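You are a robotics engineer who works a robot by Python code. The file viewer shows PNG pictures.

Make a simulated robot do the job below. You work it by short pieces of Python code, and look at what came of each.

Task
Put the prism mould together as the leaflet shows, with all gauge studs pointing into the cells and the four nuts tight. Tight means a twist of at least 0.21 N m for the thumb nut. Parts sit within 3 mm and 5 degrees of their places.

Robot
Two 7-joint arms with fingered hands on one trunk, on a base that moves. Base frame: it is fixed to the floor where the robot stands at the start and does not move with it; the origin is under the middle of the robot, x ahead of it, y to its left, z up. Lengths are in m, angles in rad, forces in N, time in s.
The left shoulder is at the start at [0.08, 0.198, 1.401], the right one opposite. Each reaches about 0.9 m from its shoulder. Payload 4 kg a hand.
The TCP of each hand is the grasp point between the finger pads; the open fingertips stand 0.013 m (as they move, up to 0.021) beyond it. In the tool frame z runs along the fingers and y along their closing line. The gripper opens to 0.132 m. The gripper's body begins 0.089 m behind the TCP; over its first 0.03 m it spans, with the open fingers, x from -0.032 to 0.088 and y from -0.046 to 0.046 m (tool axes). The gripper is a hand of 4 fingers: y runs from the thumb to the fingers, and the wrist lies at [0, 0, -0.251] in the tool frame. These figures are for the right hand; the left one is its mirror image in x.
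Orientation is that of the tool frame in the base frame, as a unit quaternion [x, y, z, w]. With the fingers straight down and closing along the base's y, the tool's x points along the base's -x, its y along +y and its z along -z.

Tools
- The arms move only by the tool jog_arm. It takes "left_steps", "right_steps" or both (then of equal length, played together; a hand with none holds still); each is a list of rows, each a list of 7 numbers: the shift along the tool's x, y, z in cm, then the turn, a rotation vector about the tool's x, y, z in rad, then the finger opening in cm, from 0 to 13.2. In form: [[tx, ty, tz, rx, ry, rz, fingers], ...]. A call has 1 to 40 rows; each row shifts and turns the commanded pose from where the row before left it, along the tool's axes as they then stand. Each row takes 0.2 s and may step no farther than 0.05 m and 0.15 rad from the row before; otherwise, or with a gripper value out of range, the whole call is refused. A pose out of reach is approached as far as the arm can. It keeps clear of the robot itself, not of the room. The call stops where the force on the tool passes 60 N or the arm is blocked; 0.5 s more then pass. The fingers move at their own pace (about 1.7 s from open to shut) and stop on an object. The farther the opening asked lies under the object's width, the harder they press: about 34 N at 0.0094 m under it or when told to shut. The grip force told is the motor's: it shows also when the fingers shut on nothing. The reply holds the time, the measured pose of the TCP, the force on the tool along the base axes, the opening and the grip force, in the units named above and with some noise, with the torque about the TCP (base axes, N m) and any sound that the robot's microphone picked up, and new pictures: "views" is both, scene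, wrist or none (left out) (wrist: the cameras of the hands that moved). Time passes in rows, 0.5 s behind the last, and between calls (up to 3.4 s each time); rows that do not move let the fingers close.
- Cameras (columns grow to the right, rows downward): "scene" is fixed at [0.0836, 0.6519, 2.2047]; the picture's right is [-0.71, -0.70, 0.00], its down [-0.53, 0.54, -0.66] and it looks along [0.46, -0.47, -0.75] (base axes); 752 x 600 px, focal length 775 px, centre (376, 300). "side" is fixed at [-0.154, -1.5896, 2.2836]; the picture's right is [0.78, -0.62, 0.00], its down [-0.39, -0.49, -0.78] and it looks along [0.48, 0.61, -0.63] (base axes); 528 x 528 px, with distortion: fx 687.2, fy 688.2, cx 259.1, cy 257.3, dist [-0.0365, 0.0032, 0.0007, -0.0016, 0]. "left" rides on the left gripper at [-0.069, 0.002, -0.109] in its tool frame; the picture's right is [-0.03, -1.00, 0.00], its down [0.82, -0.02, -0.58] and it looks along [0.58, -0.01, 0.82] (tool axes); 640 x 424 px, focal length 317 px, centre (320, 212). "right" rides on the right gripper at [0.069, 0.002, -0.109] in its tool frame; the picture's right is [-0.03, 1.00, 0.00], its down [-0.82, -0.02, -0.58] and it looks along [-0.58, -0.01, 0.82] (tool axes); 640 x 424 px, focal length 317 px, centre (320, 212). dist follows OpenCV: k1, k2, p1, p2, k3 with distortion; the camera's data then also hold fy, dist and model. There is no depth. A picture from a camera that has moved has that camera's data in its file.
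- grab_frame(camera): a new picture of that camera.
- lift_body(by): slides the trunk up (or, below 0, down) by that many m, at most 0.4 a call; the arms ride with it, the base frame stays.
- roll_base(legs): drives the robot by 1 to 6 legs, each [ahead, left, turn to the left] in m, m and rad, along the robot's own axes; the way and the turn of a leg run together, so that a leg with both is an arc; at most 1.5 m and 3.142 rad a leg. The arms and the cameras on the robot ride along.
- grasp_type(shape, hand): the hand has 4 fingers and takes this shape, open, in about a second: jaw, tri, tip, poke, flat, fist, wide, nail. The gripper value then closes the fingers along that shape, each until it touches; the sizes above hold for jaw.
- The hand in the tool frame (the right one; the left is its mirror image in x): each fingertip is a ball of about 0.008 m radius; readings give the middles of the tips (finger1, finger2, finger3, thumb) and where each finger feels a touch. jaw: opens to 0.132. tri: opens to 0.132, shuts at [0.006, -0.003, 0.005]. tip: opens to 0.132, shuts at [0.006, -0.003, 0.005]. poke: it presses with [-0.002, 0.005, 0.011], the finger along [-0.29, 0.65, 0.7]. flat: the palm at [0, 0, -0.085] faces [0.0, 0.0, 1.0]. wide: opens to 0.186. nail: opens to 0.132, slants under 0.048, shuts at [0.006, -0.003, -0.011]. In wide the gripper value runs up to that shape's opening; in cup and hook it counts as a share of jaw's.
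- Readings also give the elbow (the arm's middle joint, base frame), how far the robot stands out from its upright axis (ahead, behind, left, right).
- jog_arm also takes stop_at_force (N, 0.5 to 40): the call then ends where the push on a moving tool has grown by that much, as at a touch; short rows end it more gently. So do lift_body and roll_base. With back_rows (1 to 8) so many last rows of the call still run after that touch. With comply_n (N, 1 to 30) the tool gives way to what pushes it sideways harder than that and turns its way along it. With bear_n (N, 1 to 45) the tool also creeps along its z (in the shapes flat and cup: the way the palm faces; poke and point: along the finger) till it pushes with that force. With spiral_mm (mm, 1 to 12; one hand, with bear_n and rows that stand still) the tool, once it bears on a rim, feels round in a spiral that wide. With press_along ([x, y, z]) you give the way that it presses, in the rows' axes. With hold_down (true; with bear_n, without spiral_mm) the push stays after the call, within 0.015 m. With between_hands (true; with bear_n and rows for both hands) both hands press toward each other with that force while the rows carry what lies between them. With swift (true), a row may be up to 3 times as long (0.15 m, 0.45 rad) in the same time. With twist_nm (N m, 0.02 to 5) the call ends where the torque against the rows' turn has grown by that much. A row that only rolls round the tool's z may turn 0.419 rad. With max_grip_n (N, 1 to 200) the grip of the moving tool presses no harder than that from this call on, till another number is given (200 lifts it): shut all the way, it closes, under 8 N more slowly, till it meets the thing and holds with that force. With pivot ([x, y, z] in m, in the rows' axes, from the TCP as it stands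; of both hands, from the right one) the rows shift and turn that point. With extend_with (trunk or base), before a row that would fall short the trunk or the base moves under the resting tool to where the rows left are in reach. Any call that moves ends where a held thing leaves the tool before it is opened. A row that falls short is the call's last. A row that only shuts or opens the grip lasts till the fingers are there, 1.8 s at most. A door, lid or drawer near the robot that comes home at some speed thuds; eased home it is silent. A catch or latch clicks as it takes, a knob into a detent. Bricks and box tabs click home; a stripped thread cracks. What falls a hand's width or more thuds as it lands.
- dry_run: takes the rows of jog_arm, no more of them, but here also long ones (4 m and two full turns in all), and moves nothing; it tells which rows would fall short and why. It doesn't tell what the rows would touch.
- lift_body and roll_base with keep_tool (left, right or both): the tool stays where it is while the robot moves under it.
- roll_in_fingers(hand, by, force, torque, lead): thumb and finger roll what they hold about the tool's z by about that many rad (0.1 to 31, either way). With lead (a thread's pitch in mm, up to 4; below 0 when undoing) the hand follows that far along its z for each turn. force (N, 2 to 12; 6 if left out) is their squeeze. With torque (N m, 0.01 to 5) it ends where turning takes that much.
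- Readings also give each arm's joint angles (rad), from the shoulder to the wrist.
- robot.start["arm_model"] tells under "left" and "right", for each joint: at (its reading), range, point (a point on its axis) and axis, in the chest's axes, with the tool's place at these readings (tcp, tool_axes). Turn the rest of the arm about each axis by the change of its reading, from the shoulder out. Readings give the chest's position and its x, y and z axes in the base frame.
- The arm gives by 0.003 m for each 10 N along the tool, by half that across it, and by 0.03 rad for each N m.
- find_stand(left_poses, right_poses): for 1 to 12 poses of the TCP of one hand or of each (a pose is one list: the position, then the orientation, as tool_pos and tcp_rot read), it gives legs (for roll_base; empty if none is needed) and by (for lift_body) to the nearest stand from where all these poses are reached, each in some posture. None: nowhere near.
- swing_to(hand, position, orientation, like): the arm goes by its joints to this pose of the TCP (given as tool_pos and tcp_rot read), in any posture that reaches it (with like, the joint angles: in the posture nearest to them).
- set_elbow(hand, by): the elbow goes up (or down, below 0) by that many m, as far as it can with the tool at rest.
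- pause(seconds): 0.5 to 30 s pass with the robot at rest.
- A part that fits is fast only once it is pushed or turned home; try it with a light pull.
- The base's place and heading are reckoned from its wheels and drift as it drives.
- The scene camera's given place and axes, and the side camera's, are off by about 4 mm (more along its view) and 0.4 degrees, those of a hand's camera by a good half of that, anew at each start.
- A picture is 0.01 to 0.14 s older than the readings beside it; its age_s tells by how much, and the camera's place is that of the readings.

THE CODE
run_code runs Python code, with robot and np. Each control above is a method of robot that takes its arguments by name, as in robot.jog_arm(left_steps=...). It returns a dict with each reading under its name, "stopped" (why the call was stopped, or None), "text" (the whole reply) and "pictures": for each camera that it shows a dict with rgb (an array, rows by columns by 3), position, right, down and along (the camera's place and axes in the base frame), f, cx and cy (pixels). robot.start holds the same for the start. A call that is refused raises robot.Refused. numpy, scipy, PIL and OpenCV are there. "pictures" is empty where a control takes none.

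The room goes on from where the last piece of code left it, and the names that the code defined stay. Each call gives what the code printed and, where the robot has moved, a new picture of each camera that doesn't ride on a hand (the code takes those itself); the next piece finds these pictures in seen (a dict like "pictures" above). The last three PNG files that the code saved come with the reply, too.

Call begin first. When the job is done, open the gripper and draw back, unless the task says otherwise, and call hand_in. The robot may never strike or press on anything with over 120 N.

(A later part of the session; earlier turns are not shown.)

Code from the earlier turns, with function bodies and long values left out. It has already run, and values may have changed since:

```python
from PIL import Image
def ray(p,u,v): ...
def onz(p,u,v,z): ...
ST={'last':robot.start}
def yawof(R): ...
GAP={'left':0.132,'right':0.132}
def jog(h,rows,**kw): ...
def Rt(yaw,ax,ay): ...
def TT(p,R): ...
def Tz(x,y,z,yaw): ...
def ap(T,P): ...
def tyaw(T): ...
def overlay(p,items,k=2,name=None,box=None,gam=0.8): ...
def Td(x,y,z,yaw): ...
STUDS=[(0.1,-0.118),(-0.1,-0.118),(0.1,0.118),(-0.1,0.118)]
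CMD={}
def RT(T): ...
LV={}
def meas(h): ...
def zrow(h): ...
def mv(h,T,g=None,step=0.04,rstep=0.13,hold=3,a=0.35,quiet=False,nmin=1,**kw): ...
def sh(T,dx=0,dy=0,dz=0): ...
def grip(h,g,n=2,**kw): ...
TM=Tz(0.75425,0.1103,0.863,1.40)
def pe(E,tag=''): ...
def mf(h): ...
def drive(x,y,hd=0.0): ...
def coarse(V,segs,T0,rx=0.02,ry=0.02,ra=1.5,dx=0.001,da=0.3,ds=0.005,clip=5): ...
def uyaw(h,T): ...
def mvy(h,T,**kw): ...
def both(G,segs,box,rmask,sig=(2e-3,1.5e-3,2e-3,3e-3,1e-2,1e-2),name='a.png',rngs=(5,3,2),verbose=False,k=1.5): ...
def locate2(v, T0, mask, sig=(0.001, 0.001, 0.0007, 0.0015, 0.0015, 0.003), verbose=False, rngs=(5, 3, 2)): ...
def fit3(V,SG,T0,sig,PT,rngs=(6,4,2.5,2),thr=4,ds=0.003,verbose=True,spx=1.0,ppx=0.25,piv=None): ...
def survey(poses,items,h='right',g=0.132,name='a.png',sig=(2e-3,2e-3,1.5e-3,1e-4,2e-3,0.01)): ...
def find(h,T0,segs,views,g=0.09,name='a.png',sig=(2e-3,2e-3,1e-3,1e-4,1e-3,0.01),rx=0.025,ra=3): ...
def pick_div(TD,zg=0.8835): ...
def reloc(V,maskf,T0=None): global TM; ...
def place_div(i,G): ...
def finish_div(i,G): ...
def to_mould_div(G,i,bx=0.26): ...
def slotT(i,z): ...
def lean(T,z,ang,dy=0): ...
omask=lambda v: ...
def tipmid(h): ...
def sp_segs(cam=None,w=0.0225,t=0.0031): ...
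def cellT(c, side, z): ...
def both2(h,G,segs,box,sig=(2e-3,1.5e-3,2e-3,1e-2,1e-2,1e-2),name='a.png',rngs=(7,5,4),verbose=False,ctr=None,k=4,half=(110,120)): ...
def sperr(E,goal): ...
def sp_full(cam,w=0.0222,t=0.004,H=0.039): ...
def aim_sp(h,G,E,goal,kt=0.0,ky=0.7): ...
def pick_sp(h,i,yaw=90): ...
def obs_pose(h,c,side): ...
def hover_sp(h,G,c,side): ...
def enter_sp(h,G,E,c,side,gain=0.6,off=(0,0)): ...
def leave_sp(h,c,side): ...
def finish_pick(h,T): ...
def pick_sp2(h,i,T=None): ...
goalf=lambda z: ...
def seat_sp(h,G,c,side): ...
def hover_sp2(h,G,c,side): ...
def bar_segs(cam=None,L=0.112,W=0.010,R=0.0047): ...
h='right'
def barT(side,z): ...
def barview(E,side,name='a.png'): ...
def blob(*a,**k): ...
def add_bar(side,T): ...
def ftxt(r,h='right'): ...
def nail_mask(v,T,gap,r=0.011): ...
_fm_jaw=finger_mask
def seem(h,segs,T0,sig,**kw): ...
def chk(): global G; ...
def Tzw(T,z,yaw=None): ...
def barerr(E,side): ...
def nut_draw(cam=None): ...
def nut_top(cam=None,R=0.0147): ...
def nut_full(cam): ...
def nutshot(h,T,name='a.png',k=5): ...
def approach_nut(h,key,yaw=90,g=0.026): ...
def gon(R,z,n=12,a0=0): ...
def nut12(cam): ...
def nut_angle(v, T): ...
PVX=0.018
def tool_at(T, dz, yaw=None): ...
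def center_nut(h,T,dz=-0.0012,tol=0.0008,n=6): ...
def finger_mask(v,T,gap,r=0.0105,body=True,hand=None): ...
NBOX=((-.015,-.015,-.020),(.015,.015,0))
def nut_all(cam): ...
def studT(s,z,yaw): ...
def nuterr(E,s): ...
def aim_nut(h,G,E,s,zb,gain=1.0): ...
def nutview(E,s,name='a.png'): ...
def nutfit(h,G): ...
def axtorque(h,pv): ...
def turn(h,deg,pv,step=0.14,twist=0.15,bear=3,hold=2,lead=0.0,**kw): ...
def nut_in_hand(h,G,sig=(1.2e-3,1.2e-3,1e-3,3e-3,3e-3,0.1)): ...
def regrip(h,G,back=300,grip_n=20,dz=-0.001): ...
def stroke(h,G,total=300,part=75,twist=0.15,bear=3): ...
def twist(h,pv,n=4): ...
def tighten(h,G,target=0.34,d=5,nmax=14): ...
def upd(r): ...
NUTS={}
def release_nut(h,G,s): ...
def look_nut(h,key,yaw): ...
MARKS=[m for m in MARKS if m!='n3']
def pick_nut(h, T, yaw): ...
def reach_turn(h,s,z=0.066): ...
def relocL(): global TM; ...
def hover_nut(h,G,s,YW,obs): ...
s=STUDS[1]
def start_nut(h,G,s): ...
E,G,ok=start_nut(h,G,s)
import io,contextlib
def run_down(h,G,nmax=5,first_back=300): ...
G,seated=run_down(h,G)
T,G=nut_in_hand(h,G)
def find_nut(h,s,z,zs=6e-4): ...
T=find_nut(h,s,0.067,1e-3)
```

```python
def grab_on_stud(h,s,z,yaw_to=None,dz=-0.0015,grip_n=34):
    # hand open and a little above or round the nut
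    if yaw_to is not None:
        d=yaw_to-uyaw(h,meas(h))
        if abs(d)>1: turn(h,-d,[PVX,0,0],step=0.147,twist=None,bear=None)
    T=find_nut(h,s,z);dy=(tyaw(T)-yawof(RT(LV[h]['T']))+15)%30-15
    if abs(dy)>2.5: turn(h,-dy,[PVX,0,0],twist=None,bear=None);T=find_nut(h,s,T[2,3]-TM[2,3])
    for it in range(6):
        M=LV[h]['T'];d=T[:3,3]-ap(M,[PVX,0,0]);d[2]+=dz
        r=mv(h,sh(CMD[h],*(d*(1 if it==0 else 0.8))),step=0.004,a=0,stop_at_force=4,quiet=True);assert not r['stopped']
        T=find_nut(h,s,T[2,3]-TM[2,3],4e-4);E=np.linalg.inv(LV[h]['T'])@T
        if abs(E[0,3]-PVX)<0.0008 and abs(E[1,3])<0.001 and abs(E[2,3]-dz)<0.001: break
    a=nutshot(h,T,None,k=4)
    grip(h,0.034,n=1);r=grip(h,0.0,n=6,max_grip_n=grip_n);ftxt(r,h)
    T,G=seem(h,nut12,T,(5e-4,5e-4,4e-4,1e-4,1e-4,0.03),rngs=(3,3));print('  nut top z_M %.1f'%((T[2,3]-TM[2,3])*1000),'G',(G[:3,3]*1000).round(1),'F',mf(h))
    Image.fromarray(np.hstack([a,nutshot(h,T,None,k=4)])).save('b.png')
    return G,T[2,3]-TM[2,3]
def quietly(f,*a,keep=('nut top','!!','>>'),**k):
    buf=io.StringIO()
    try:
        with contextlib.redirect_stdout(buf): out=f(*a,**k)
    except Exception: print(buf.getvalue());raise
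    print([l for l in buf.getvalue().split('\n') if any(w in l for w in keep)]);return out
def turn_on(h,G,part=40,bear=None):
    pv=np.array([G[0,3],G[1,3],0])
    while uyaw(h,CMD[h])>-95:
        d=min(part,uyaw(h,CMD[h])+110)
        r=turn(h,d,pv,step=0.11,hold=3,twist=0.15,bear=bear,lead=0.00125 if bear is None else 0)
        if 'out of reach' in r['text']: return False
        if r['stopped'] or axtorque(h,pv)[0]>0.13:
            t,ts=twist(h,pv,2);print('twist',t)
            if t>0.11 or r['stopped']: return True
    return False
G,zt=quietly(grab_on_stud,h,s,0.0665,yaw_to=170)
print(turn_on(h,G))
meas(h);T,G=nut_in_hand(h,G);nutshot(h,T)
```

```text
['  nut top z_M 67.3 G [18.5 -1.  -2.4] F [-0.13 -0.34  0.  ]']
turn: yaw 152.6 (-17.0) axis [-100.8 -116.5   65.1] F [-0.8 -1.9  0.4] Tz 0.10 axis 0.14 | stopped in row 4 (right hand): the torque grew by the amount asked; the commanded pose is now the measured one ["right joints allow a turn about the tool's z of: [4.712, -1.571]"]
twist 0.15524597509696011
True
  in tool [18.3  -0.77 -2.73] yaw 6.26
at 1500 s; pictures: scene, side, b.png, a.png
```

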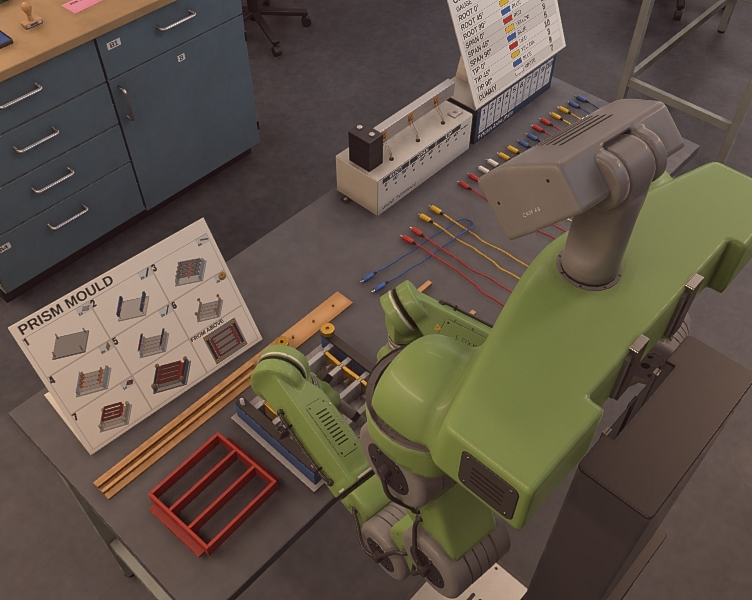

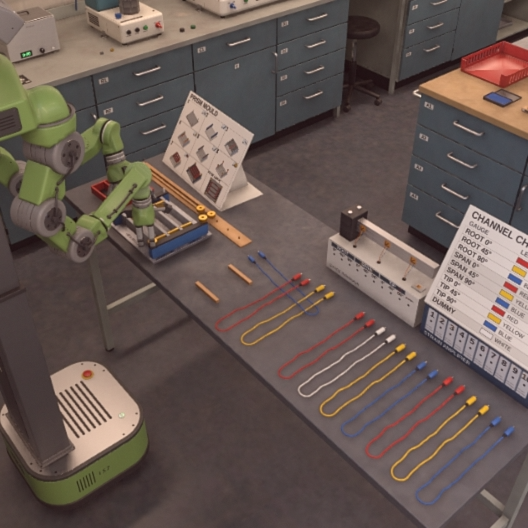

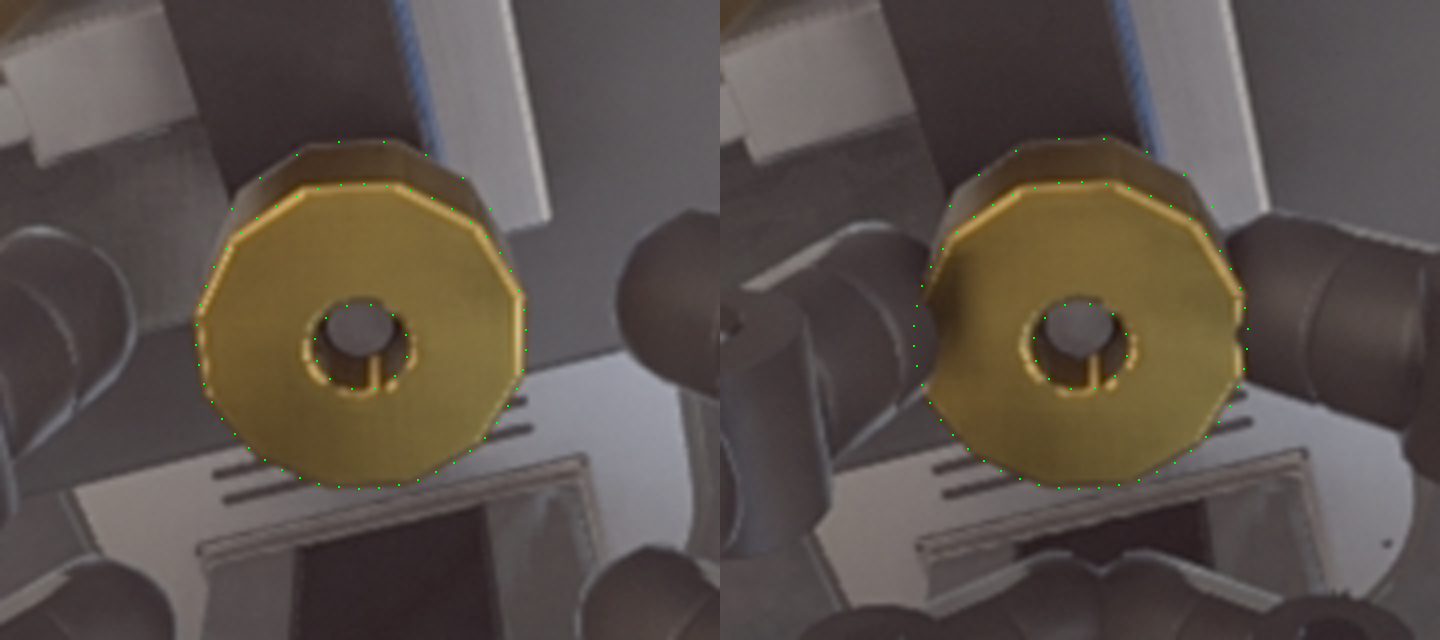

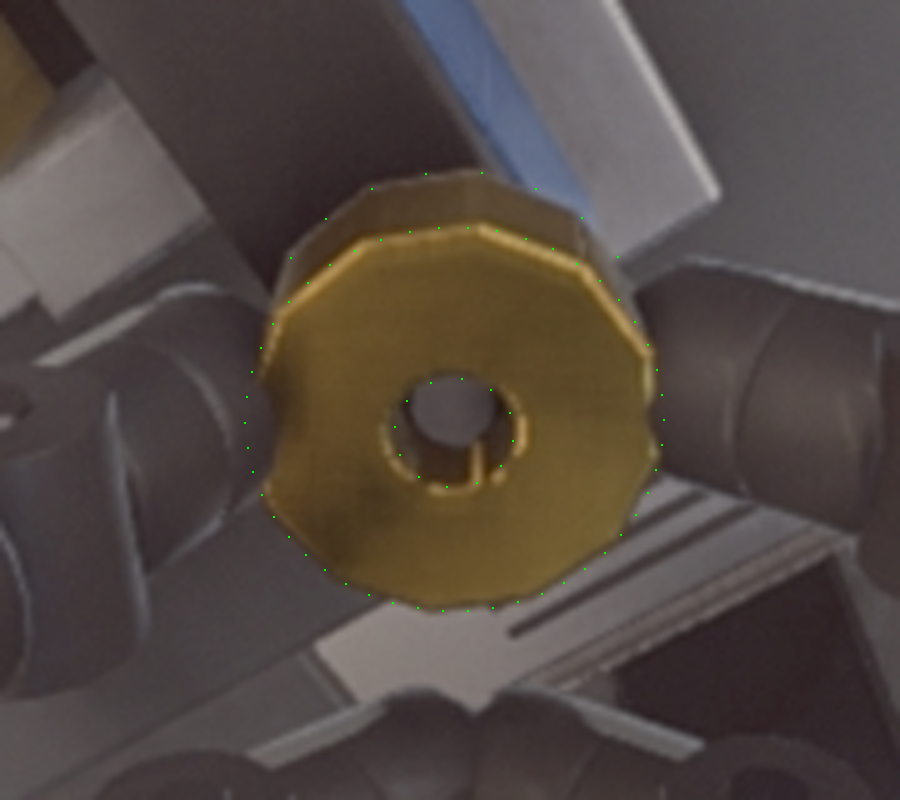

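```python
def tighten(h,G,target=0.35,d=7,nmax=16):
    pv=np.array([G[0,3],G[1,3],0]);T0=None
    for k in range(nmax):
        with contextlib.redirect_stdout(io.StringIO()) as buf:
            t,ts=twist(h,pv,3);T,G=nut_in_hand(h,G,sig=(5e-4,5e-4,4e-4,1e-3,1e-3,0.1))
        T0=T if T0 is None else T0
        print('twist %.3f'%t,ts,'nut turned %.1f'%(-((tyaw(T)-tyaw(T0)+180)%360-180)),'yaw %.1f'%uyaw(h,CMD[h]),'F',mf(h),'G',(G[:3,3]*1000).round(1),[l for l in buf.getvalue().split('\n') if '!!' in l])
        if t>target or uyaw(h,CMD[h])<-108: break
        with contextlib.redirect_stdout(io.StringIO()) as buf: r=turn(h,d,pv,step=0.035,hold=0,twist=None,bear=None)
        if '!!' in buf.getvalue(): print(buf.getvalue());break
    return G,t
G,t=tighten(h,G)
meas(h);T,G=nut_in_hand(h,G);nutshot(h,T)
```

```text
twist 0.143 [0.16 0.12 0.15] nut turned -0.0 yaw 152.6 F [ 0.16 -1.15  0.04] G [18.3 -0.8 -2.7] []
twist 0.250 [0.27 0.27 0.22] nut turned 4.3 yaw 145.6 F [ 2.65 -2.71  0.35] G [18.5 -0.7 -2.5] []
twist 0.273 [0.29 0.29 0.25] nut turned 11.2 yaw 138.4 F [-2.35 -4.08  0.34] G [18.4 -0.5 -2.4] []
twist 0.299 [0.28 0.32 0.3 ] nut turned 15.9 yaw 131.9 F [-2.73 -0.37 -0.08] G [18.2 -0.6 -2.3] []
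twist 0.336 [0.34 0.3  0.37] nut turned 22.3 yaw 124.7 F [-1.73 -2.2   0.1 ] G [18.1 -0.7 -2. ] []
twist 0.359 [0.38 0.35 0.34] nut turned 27.6 yaw 118.0 F [-3.24 -1.86 -0.41] G [17.9 -0.7 -1.7] []
  in tool [17.63 -0.66 -1.07] yaw 13.26
at 1515 s; pictures: scene, side, a.png
```

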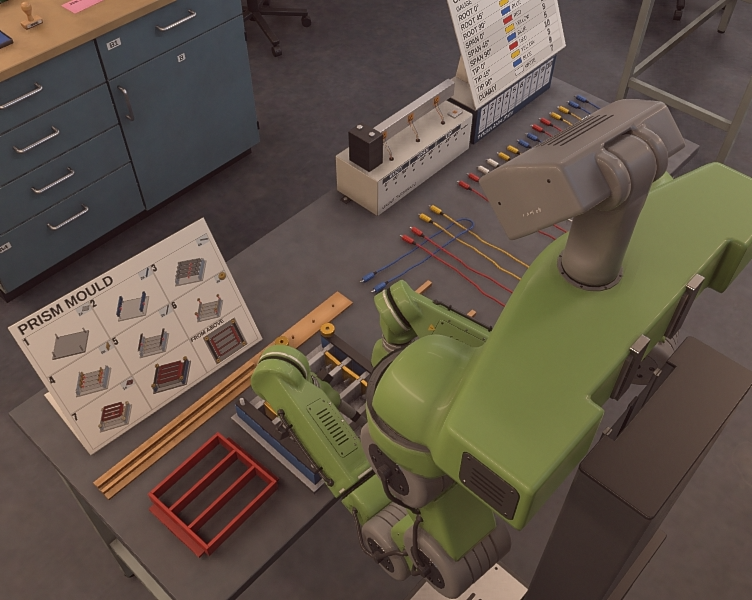

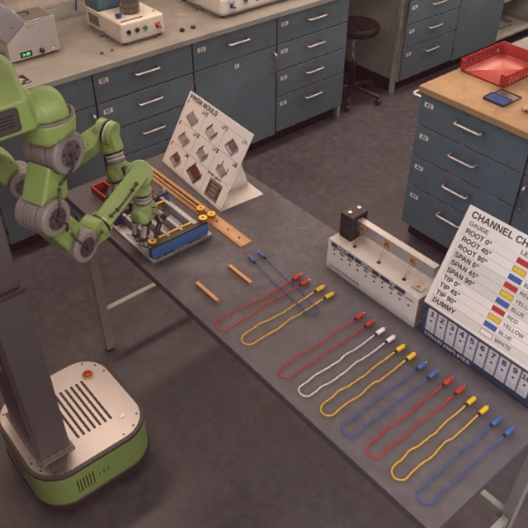

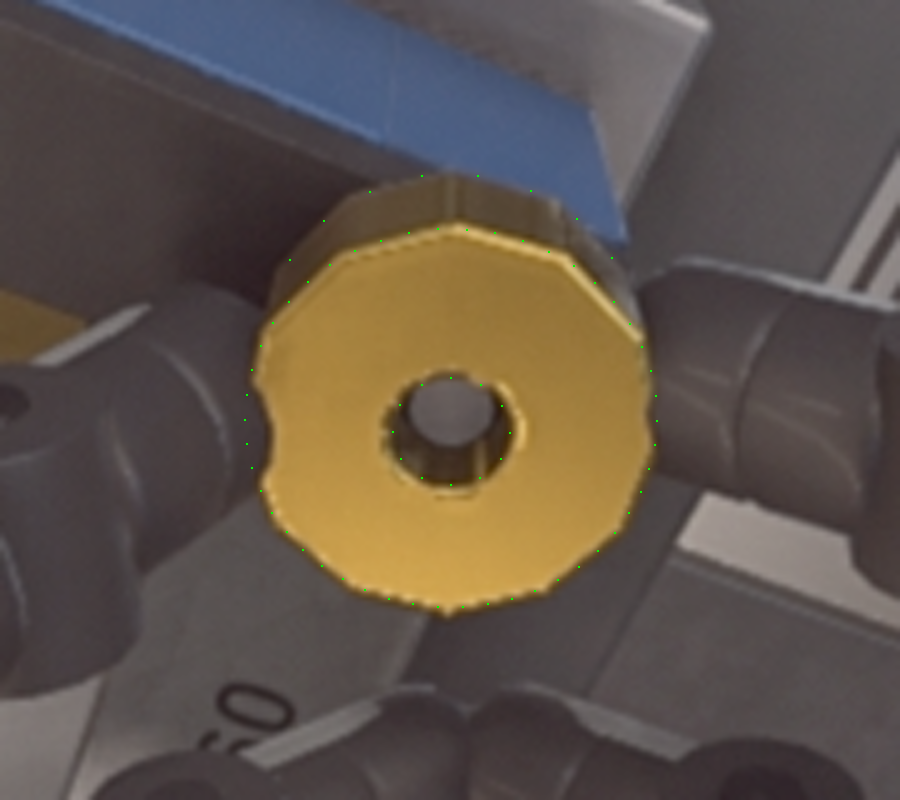

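```python
def release_nut(h,s):
    grip(h,0.044,n=4)
    mv(h,sh(CMD[h],dz=0.02),step=0.006,a=0,quiet=True)
    T=find_nut(h,s,0.0665,8e-4);NUTS[s]=np.linalg.inv(TM)@T;im=nutshot(h,T,'c.png',k=4)
    mv(h,sh(CMD[h],dz=0.04),step=0.015,quiet=True,hold=0)
release_nut(h,s)
mv('left',TM@TT([-0.04,0.18,0.14],Rt(90,-12,0)),quiet=True,hold=0)
mv(h,TM@Td(0.0,-0.17,0.135,45),quiet=True)
drive(0.34,0.175,0.064)
D=relocL()
T=look_nut(h,'n2',35);pe(np.linalg.inv(TM)@T,'n2')
overlay(LV[h],[(T,nut12)],k=2,name='a.png')
```

```text
grip right p [647.8  22.6 928.3] yaw 117.51 tilt [ 6. -0.] F [-0.1, 0.5, -0.2] T [-0.02, -0.02, 0.0] gap 44.5 gf 0 
  in tool [18.64 -0.51 17.74] yaw -0.00
  flats at 13.1 deg, amp 0.18 mm, R 14.56, n 144
  in tool [18.45 -0.51 18.18] yaw 13.09
  nut [-100.86 -116.22   65.93] [  0.    -0.   126.57]
drive [0.3408 0.1746 0.075 ] None []
 right p [825.6  51.5 999.3] yaw 48.81 tilt [-4. -0.] F [0.6, 0.6, 0.6] T [0.0, -0.02, 0.02] gap 44.5 gf 0 
 left p [ 757.8  400.9 1004.8] yaw 94.58 tilt [  18. -204.] F [0.6, -0.8, -0.1] T [0.03, -0.01, 0.01] gap 130.7 gf 0 
  fit: n 674 pts 1 inl 482 med 0.36 dx mm [ 1.31  0.4  -0.04] deg [ 0.02 -0.08 -0.21] sd [0.43 0.29 0.33 0.04 0.04 0.06]
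dTM [ 0.34  0.58 -0.21] [ 0.02 -0.08 -0.21]
  in tool [17.75 -1.   57.83] yaw -0.07
  in tool [16.48 -1.66 26.6 ] yaw -0.13
  flats at 0.7 deg, amp 0.20 mm, R 14.67, n 144
n2 [180.21 -53.39  11.46] [ 0.   -0.   35.66]
at 1533 s; pictures: scene, side, c.png, a.png
```

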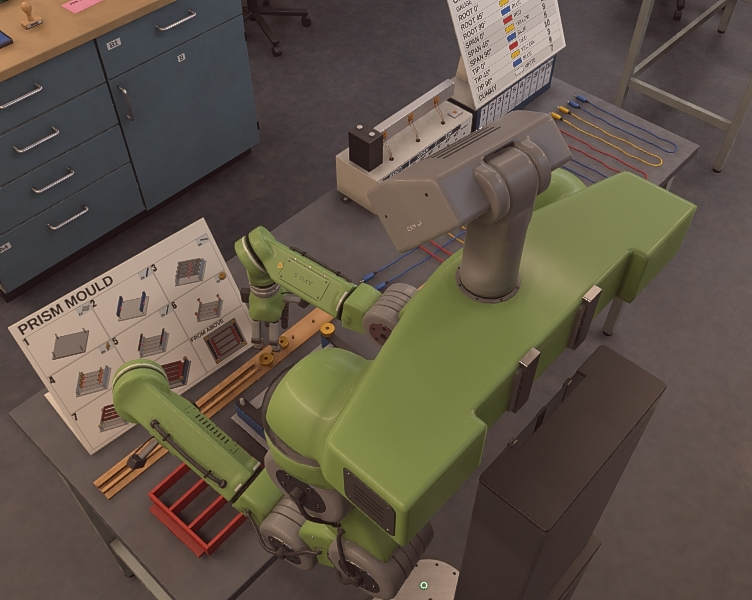

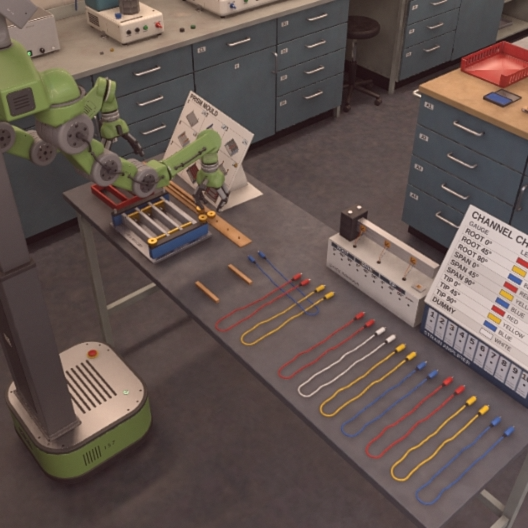

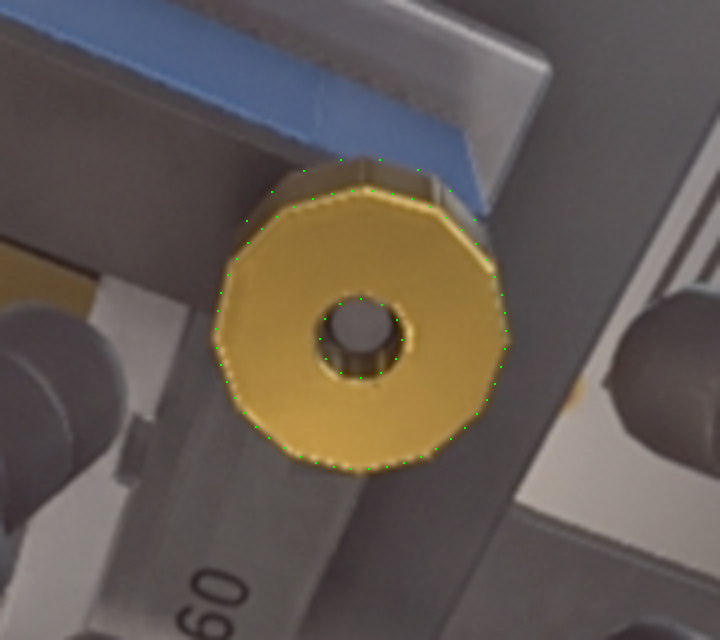

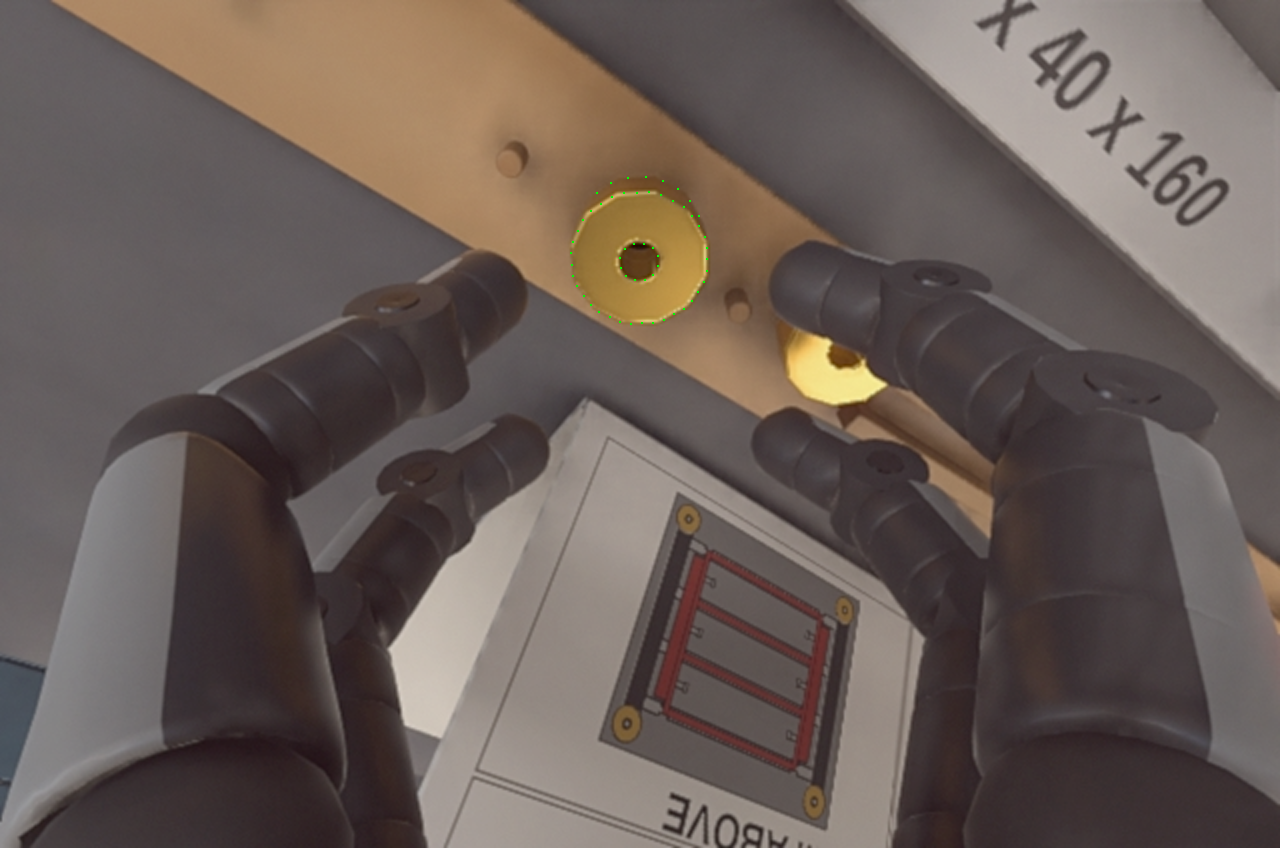

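```python
sc=seen['scene'];sd=seen['side']
def tri2(a,b):
    o1,d1=ray(sc,*a);o2,d2=ray(sd,*b);A=np.stack([d1,-d2],1);t=np.linalg.lstsq(A,o2-o1,rcond=None)[0];return (o1+t[0]*d1+o2+t[1]*d2)/2
Pb=tri2((262,340),(222,210));Pt=tri2((205,218),(255,135));print(Pb,Pt,Pt-Pb)
print('corner M',ap(np.linalg.inv(TM),onz(LV[h],293,200,TM[2,3]-0.0135)), ap(np.linalg.inv(TM),onz(LV[h],450,297,TM[2,3]-0.0135)))
for uv in ((256,80),(369,154)): print('peg',[ap(np.linalg.inv(TM),onz(LV[h],*uv,TM[2,3]+z)).round(4) for z in (0.0,)])
```

```text
[1.0011 0.0722 0.8587] [1.1468 0.062  1.1187] [ 0.1458 -0.0102  0.26  ]
corner M [ 0.232  -0.0379 -0.0134] [ 0.2419  0.1036 -0.0135]
peg [array([ 0.18  , -0.0858,  0.0001])]
peg [array([ 0.1804, -0.0244,  0.0001])]
at 1533 s; pictures: none, as the robot has not moved
```

```python
MARKS=[m for m in MARKS if m!='n2']
GAP[h]=0.040
G=pick_nut(h,T,-24)
mv(h,sh(CMD[h],dz=0.075),step=0.015,quiet=True,hold=2)
```

```text
yaw -24.335351166215744
  in tool [19.25  0.08 19.49] yaw -0.22
  in tool [18.21 -0.48 -0.21] yaw -0.23
grip right p [948.5  83.9 875.1] yaw -20.10 tilt [-1.  5.] F [-0.2, -0.3, 0.2] T [-0.02, -0.04, 0.0] gap 33.0 gf 0 
grip right p [948.4  84.  874.8] yaw -20.10 tilt [-1.  5.] F [0.1, 0.0, -0.2] T [0.05, 0.0, 0.01] gap 15.6 gf 20 
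['right_finger_gap: 0.0156', 'right_finger_force: 20.3', 'right_fingertips: [[0.0178, 0.02, 0.0052], [-0.0177, 0.0048, 0.0033], [-0.0183, -0.0052, 0.0035], [0.019, -0.0184, 0.0045]]', 'right_touch: [[0.0186, 0.0145, 0.005], -, -, [0.0177, -0.013, 0.0044]]']
  in tool [18.03  0.54 -0.48] yaw 1.11
['right_finger_gap: 0.0156', 'right_finger_force: 19.5', 'right_fingertips: [[0.0178, 0.02, 0.0052], [-0.0177, 0.0048, 0.0033], [-0.0183, -0.0052, 0.0035], [0.019, -0.0184, 0.0045]]', 'right_touch: [[0.0191, 0.0155, 0.0048], -, -, [0.0186, -0.0122, 0.0052]]']
[-0.59  0.02 -0.85]
  in tool [18.08  0.44 -0.7 ] yaw 1.96
[[-0.999  0.034 -0.002]
 [ 0.034  0.999 -0.006]
 [ 0.002 -0.006 -1.   ]]
at 1549 s; pictures: scene, side, a.png
```

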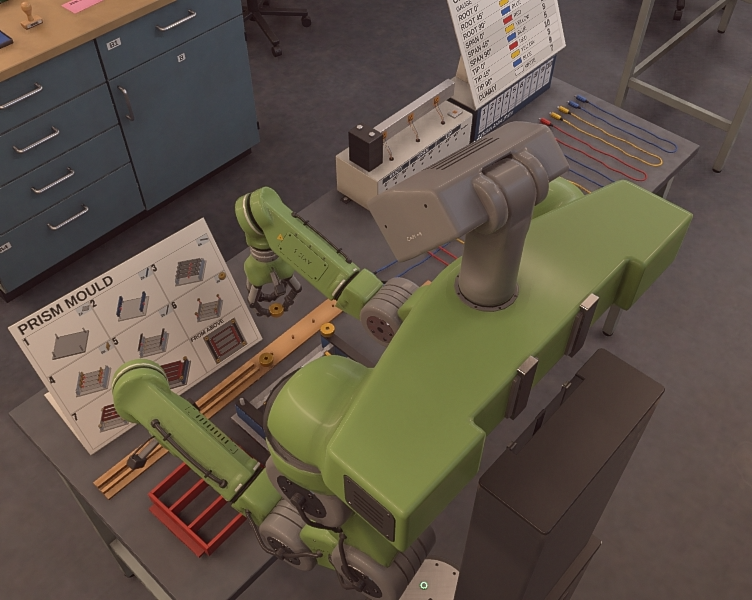

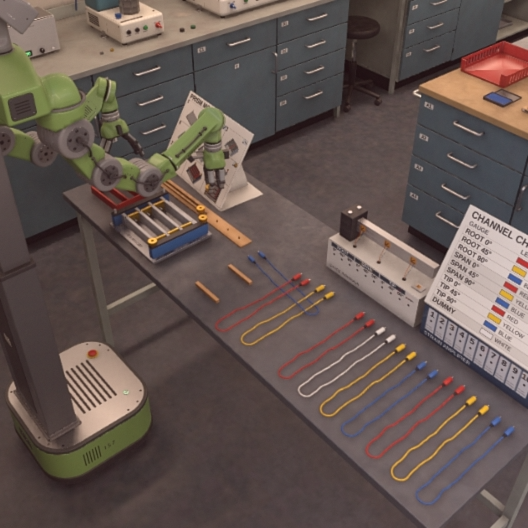

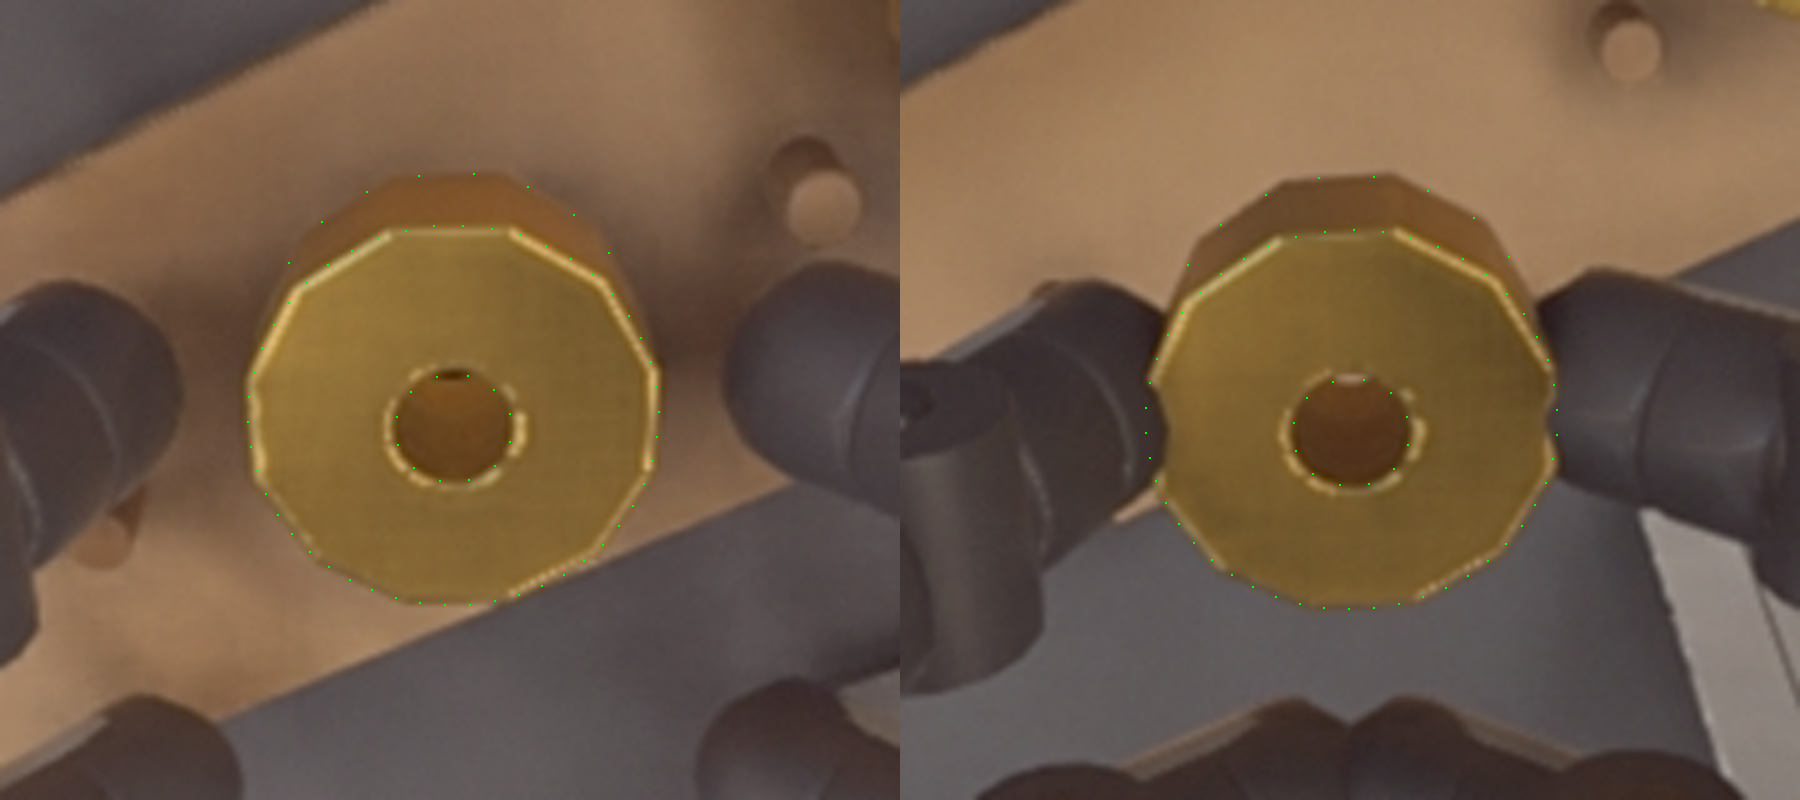

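```python
s=STUDS[2]
mv('left',TM@TT([0.06,0.30,0.125],Rt(90,-22,0)),quiet=True,hold=0)
mvy(h,tool_at(TM@studT((0.10,0.0),0.125,80),0),step=0.025,rstep=0.1,quiet=True,hold=0)
E,G=hover_nut(h,G,s,185,TM@TT([0.075,0.275,0.115],Rt(90,-25,0)))
```

```text
fit: n 239 pts 0 inl 177 med 0.37 dx mm [ 0.29  1.17 -0.03] deg [ 0.07 -0.01 -0.16] sd [0.29 0.34 0.42 0.07 0.09 0.06]
  fit: n 462 pts 0 inl 317 med 0.39 dx mm [ 0.03  0.5  -0.77] deg [ 0.12 -0.12 -0.12] sd [0.61 0.56 0.49 0.06 0.08 0.08]
  fit: n 71 pts 0 inl 58 med 0.30 dx mm [-0.32  0.1   0.27] deg [-0.12  0.27  0.42] sd [0.12 0.08 0.27 0.8  0.71 1.42]
  nut bottom [ 0.93 -0.47 75.64] tilt deg [-0.44 -0.16]
  nut bottom [ 0.37 -0.5  67.25] tilt deg [-0.41 -0.3 ]
  nut bottom [-0.78  0.49 65.89] tilt deg [-0.5  -0.43]
  nut bottom [ 1.24 -1.14 63.8 ] tilt deg [-0.52 -0.46]
at 1565 s; pictures: scene, side, b.png, a.png
```

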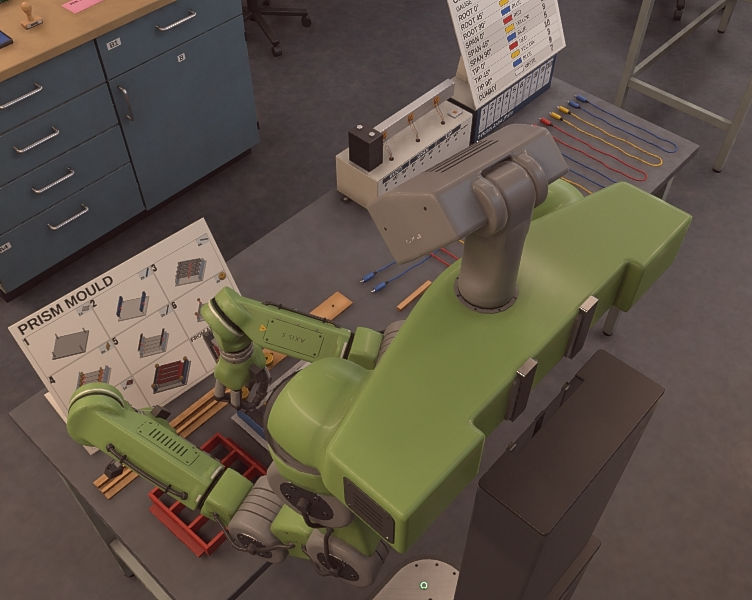

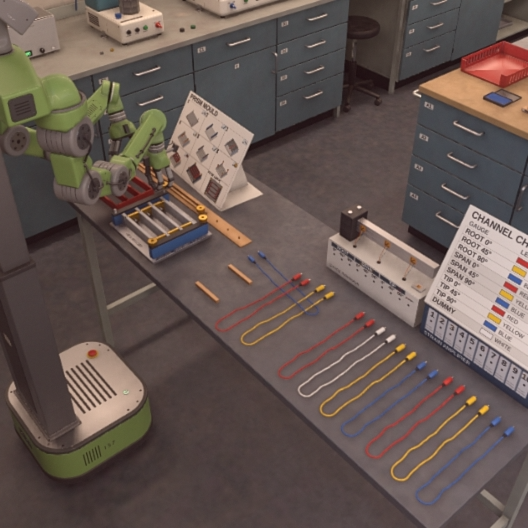

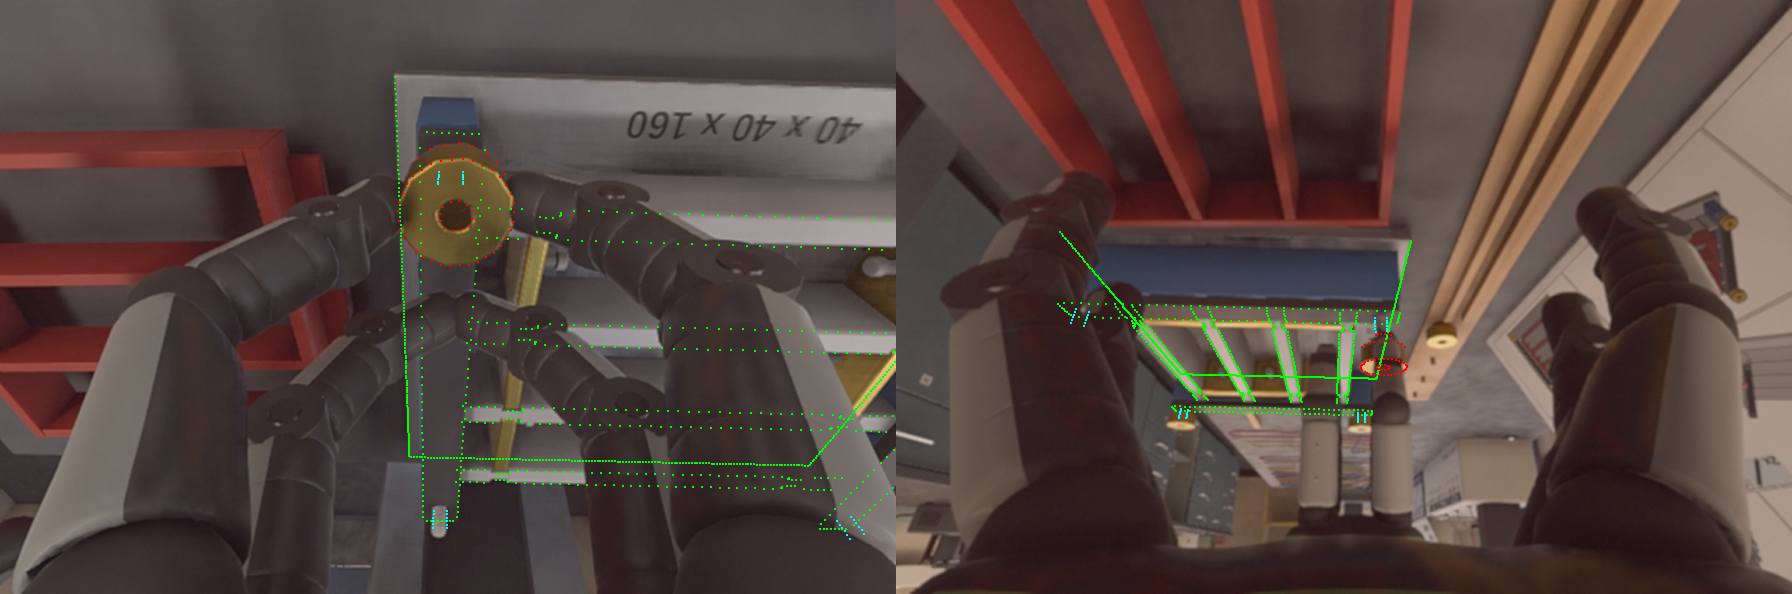

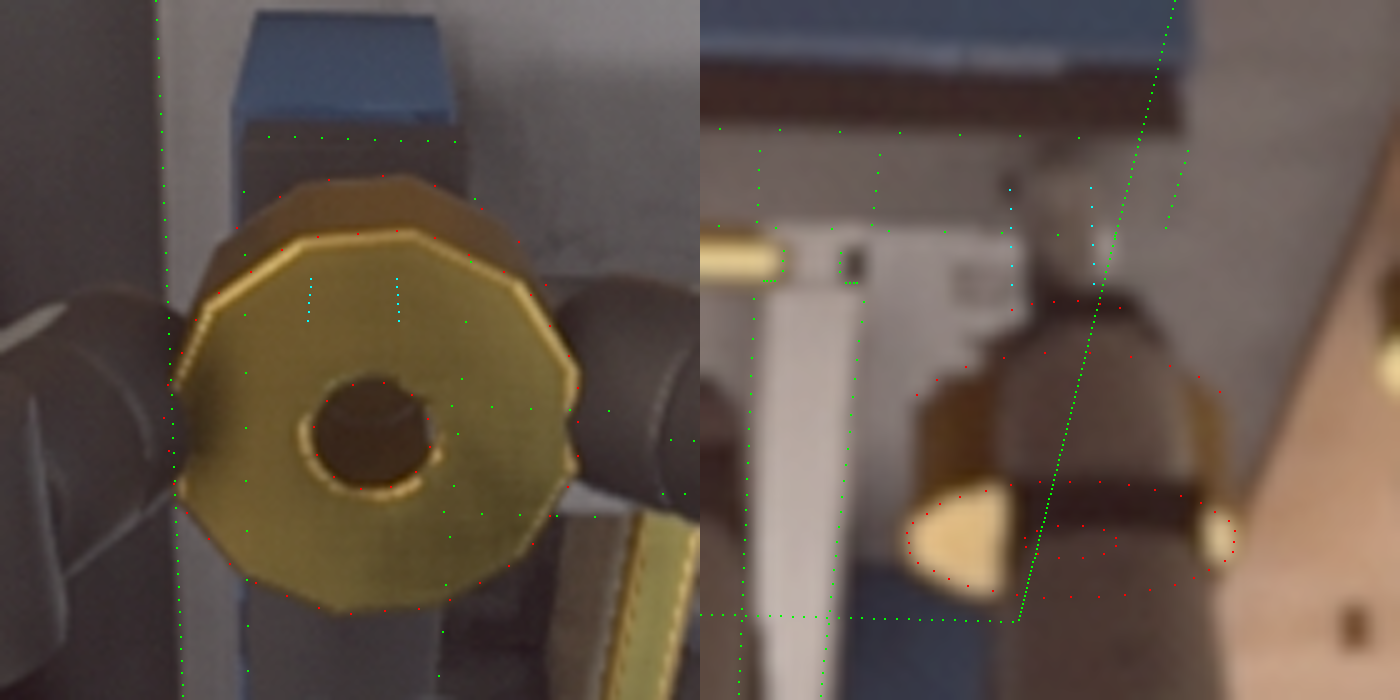

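```python
def trim_nut(h,G,E,s,tol=0.0005,n=6):
    for i in range(n):
        b=ap(E,[0,0,-0.020])-[s[0],s[1],0]
        if np.abs(b[:2]).max()<tol: return E,G,True
        d=np.array([-b[0]*0.45,-b[1]*0.45,0.0]);r=mv(h,sh(CMD[h],*(TM[:3,:3]@d)),step=0.002,a=0,stop_at_force=3,hold=3,quiet=True)
        E,G=nutfit(h,G);nuterr(E,s)
    return E,G,False
E,G,ok=trim_nut(h,G,E,s)
if ok: E,G,ok=start_nut(h,G,s)
print(ok)
```

```text
nut bottom [ 0.87 -0.39 63.65] tilt deg [-0.56 -0.57]
  nut bottom [ 0.82 -0.37 63.62] tilt deg [-0.53 -0.62]
  nut bottom [ 0.1   0.06 63.81] tilt deg [-0.62 -0.55]
  >> stopped in row 7 (right hand): the force on the tool changed by as much as was asked; the commanded pose now lies on the row's line, as far along as the tool got
 right p [819.8 254.8 943.5] yaw -172.97 tilt [1. 8.] F [-0.9, -1.0, -0.3] T [0.01, 0.0, 0.01] gap 15.6 gf 20 stopped in row 7 (right hand): the force on the tool changed by as much as was asked; the commanded pose now lies on the row's line, as far along as the tool got
[-0.9 -1.  -0.3]
  nut bottom [-0.57  0.81 61.05] tilt deg [-1.15 -0.73]
False
at 1570 s; pictures: scene, side, a.png
```

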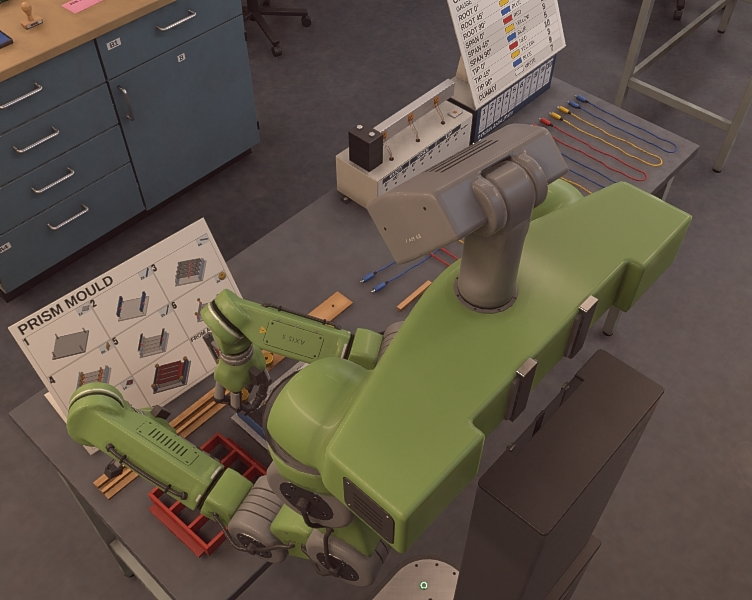

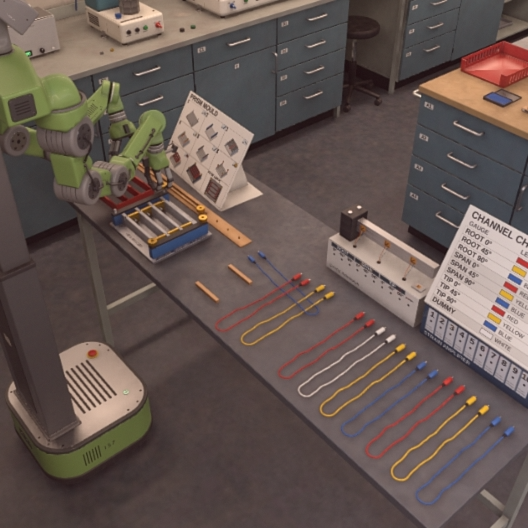

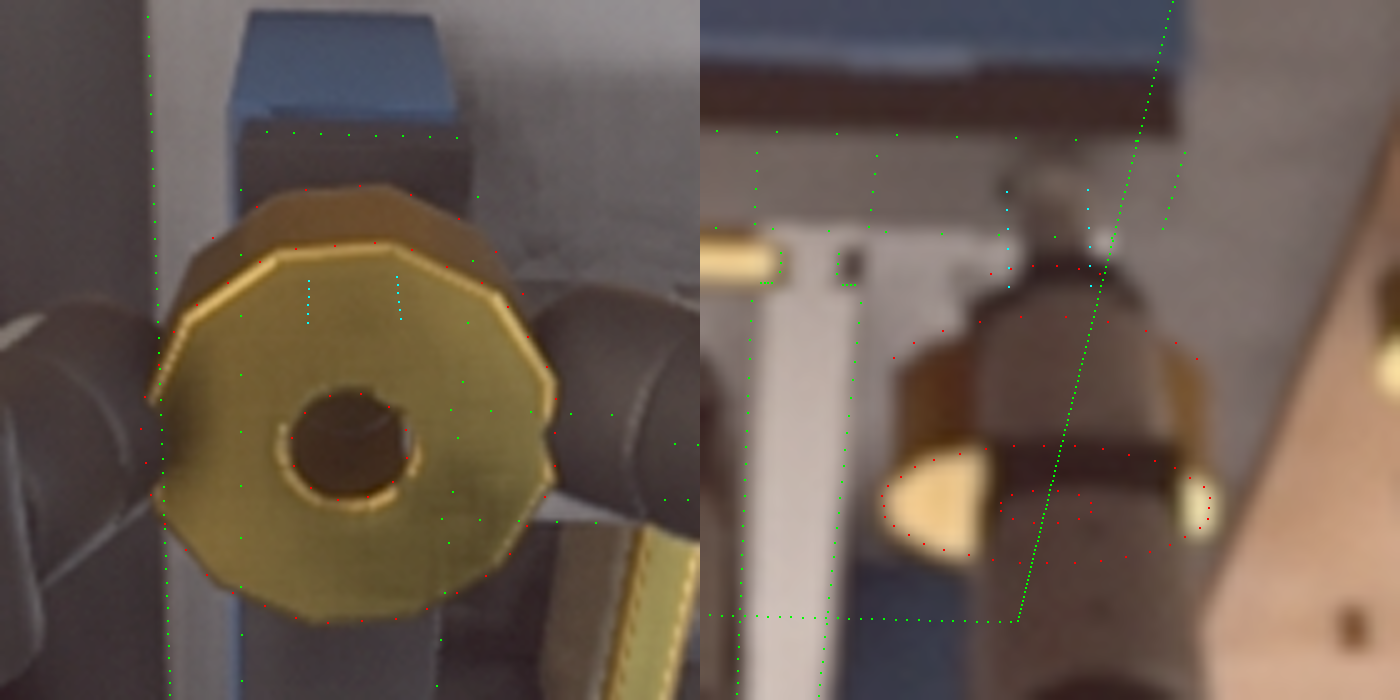

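```python
mv(h,sh(CMD[h],*(TM[:3,:3]@[0.0005,-0.0007,0.0003])),step=0.001,a=0,hold=3,quiet=True)
E,G=nutfit(h,G);nuterr(E,s)
E,G,ok=start_nut(h,G,s);print(ok)
```

```text
nut bottom [ 0.82  0.13 61.18] tilt deg [-0.68 -0.62]
  >> stopped in row 6 (right hand): the force on the tool changed by as much as was asked; the commanded pose now lies on the row's line, as far along as the tool got
 right p [821.6 254.1 938.9] yaw -172.83 tilt [0. 9.] F [0.8, 0.9, -1.1] T [0.0, 0.04, 0.05] gap 15.6 gf 20 stopped in row 6 (right hand): the force on the tool changed by as much as was asked; the commanded pose now lies on the row's line, as far along as the tool got
[ 0.8  0.9 -1.1]
  nut bottom [ 1.09  0.13 57.09] tilt deg [-1.43 -0.89]
False
at 1574 s; pictures: scene, side, a.png
```

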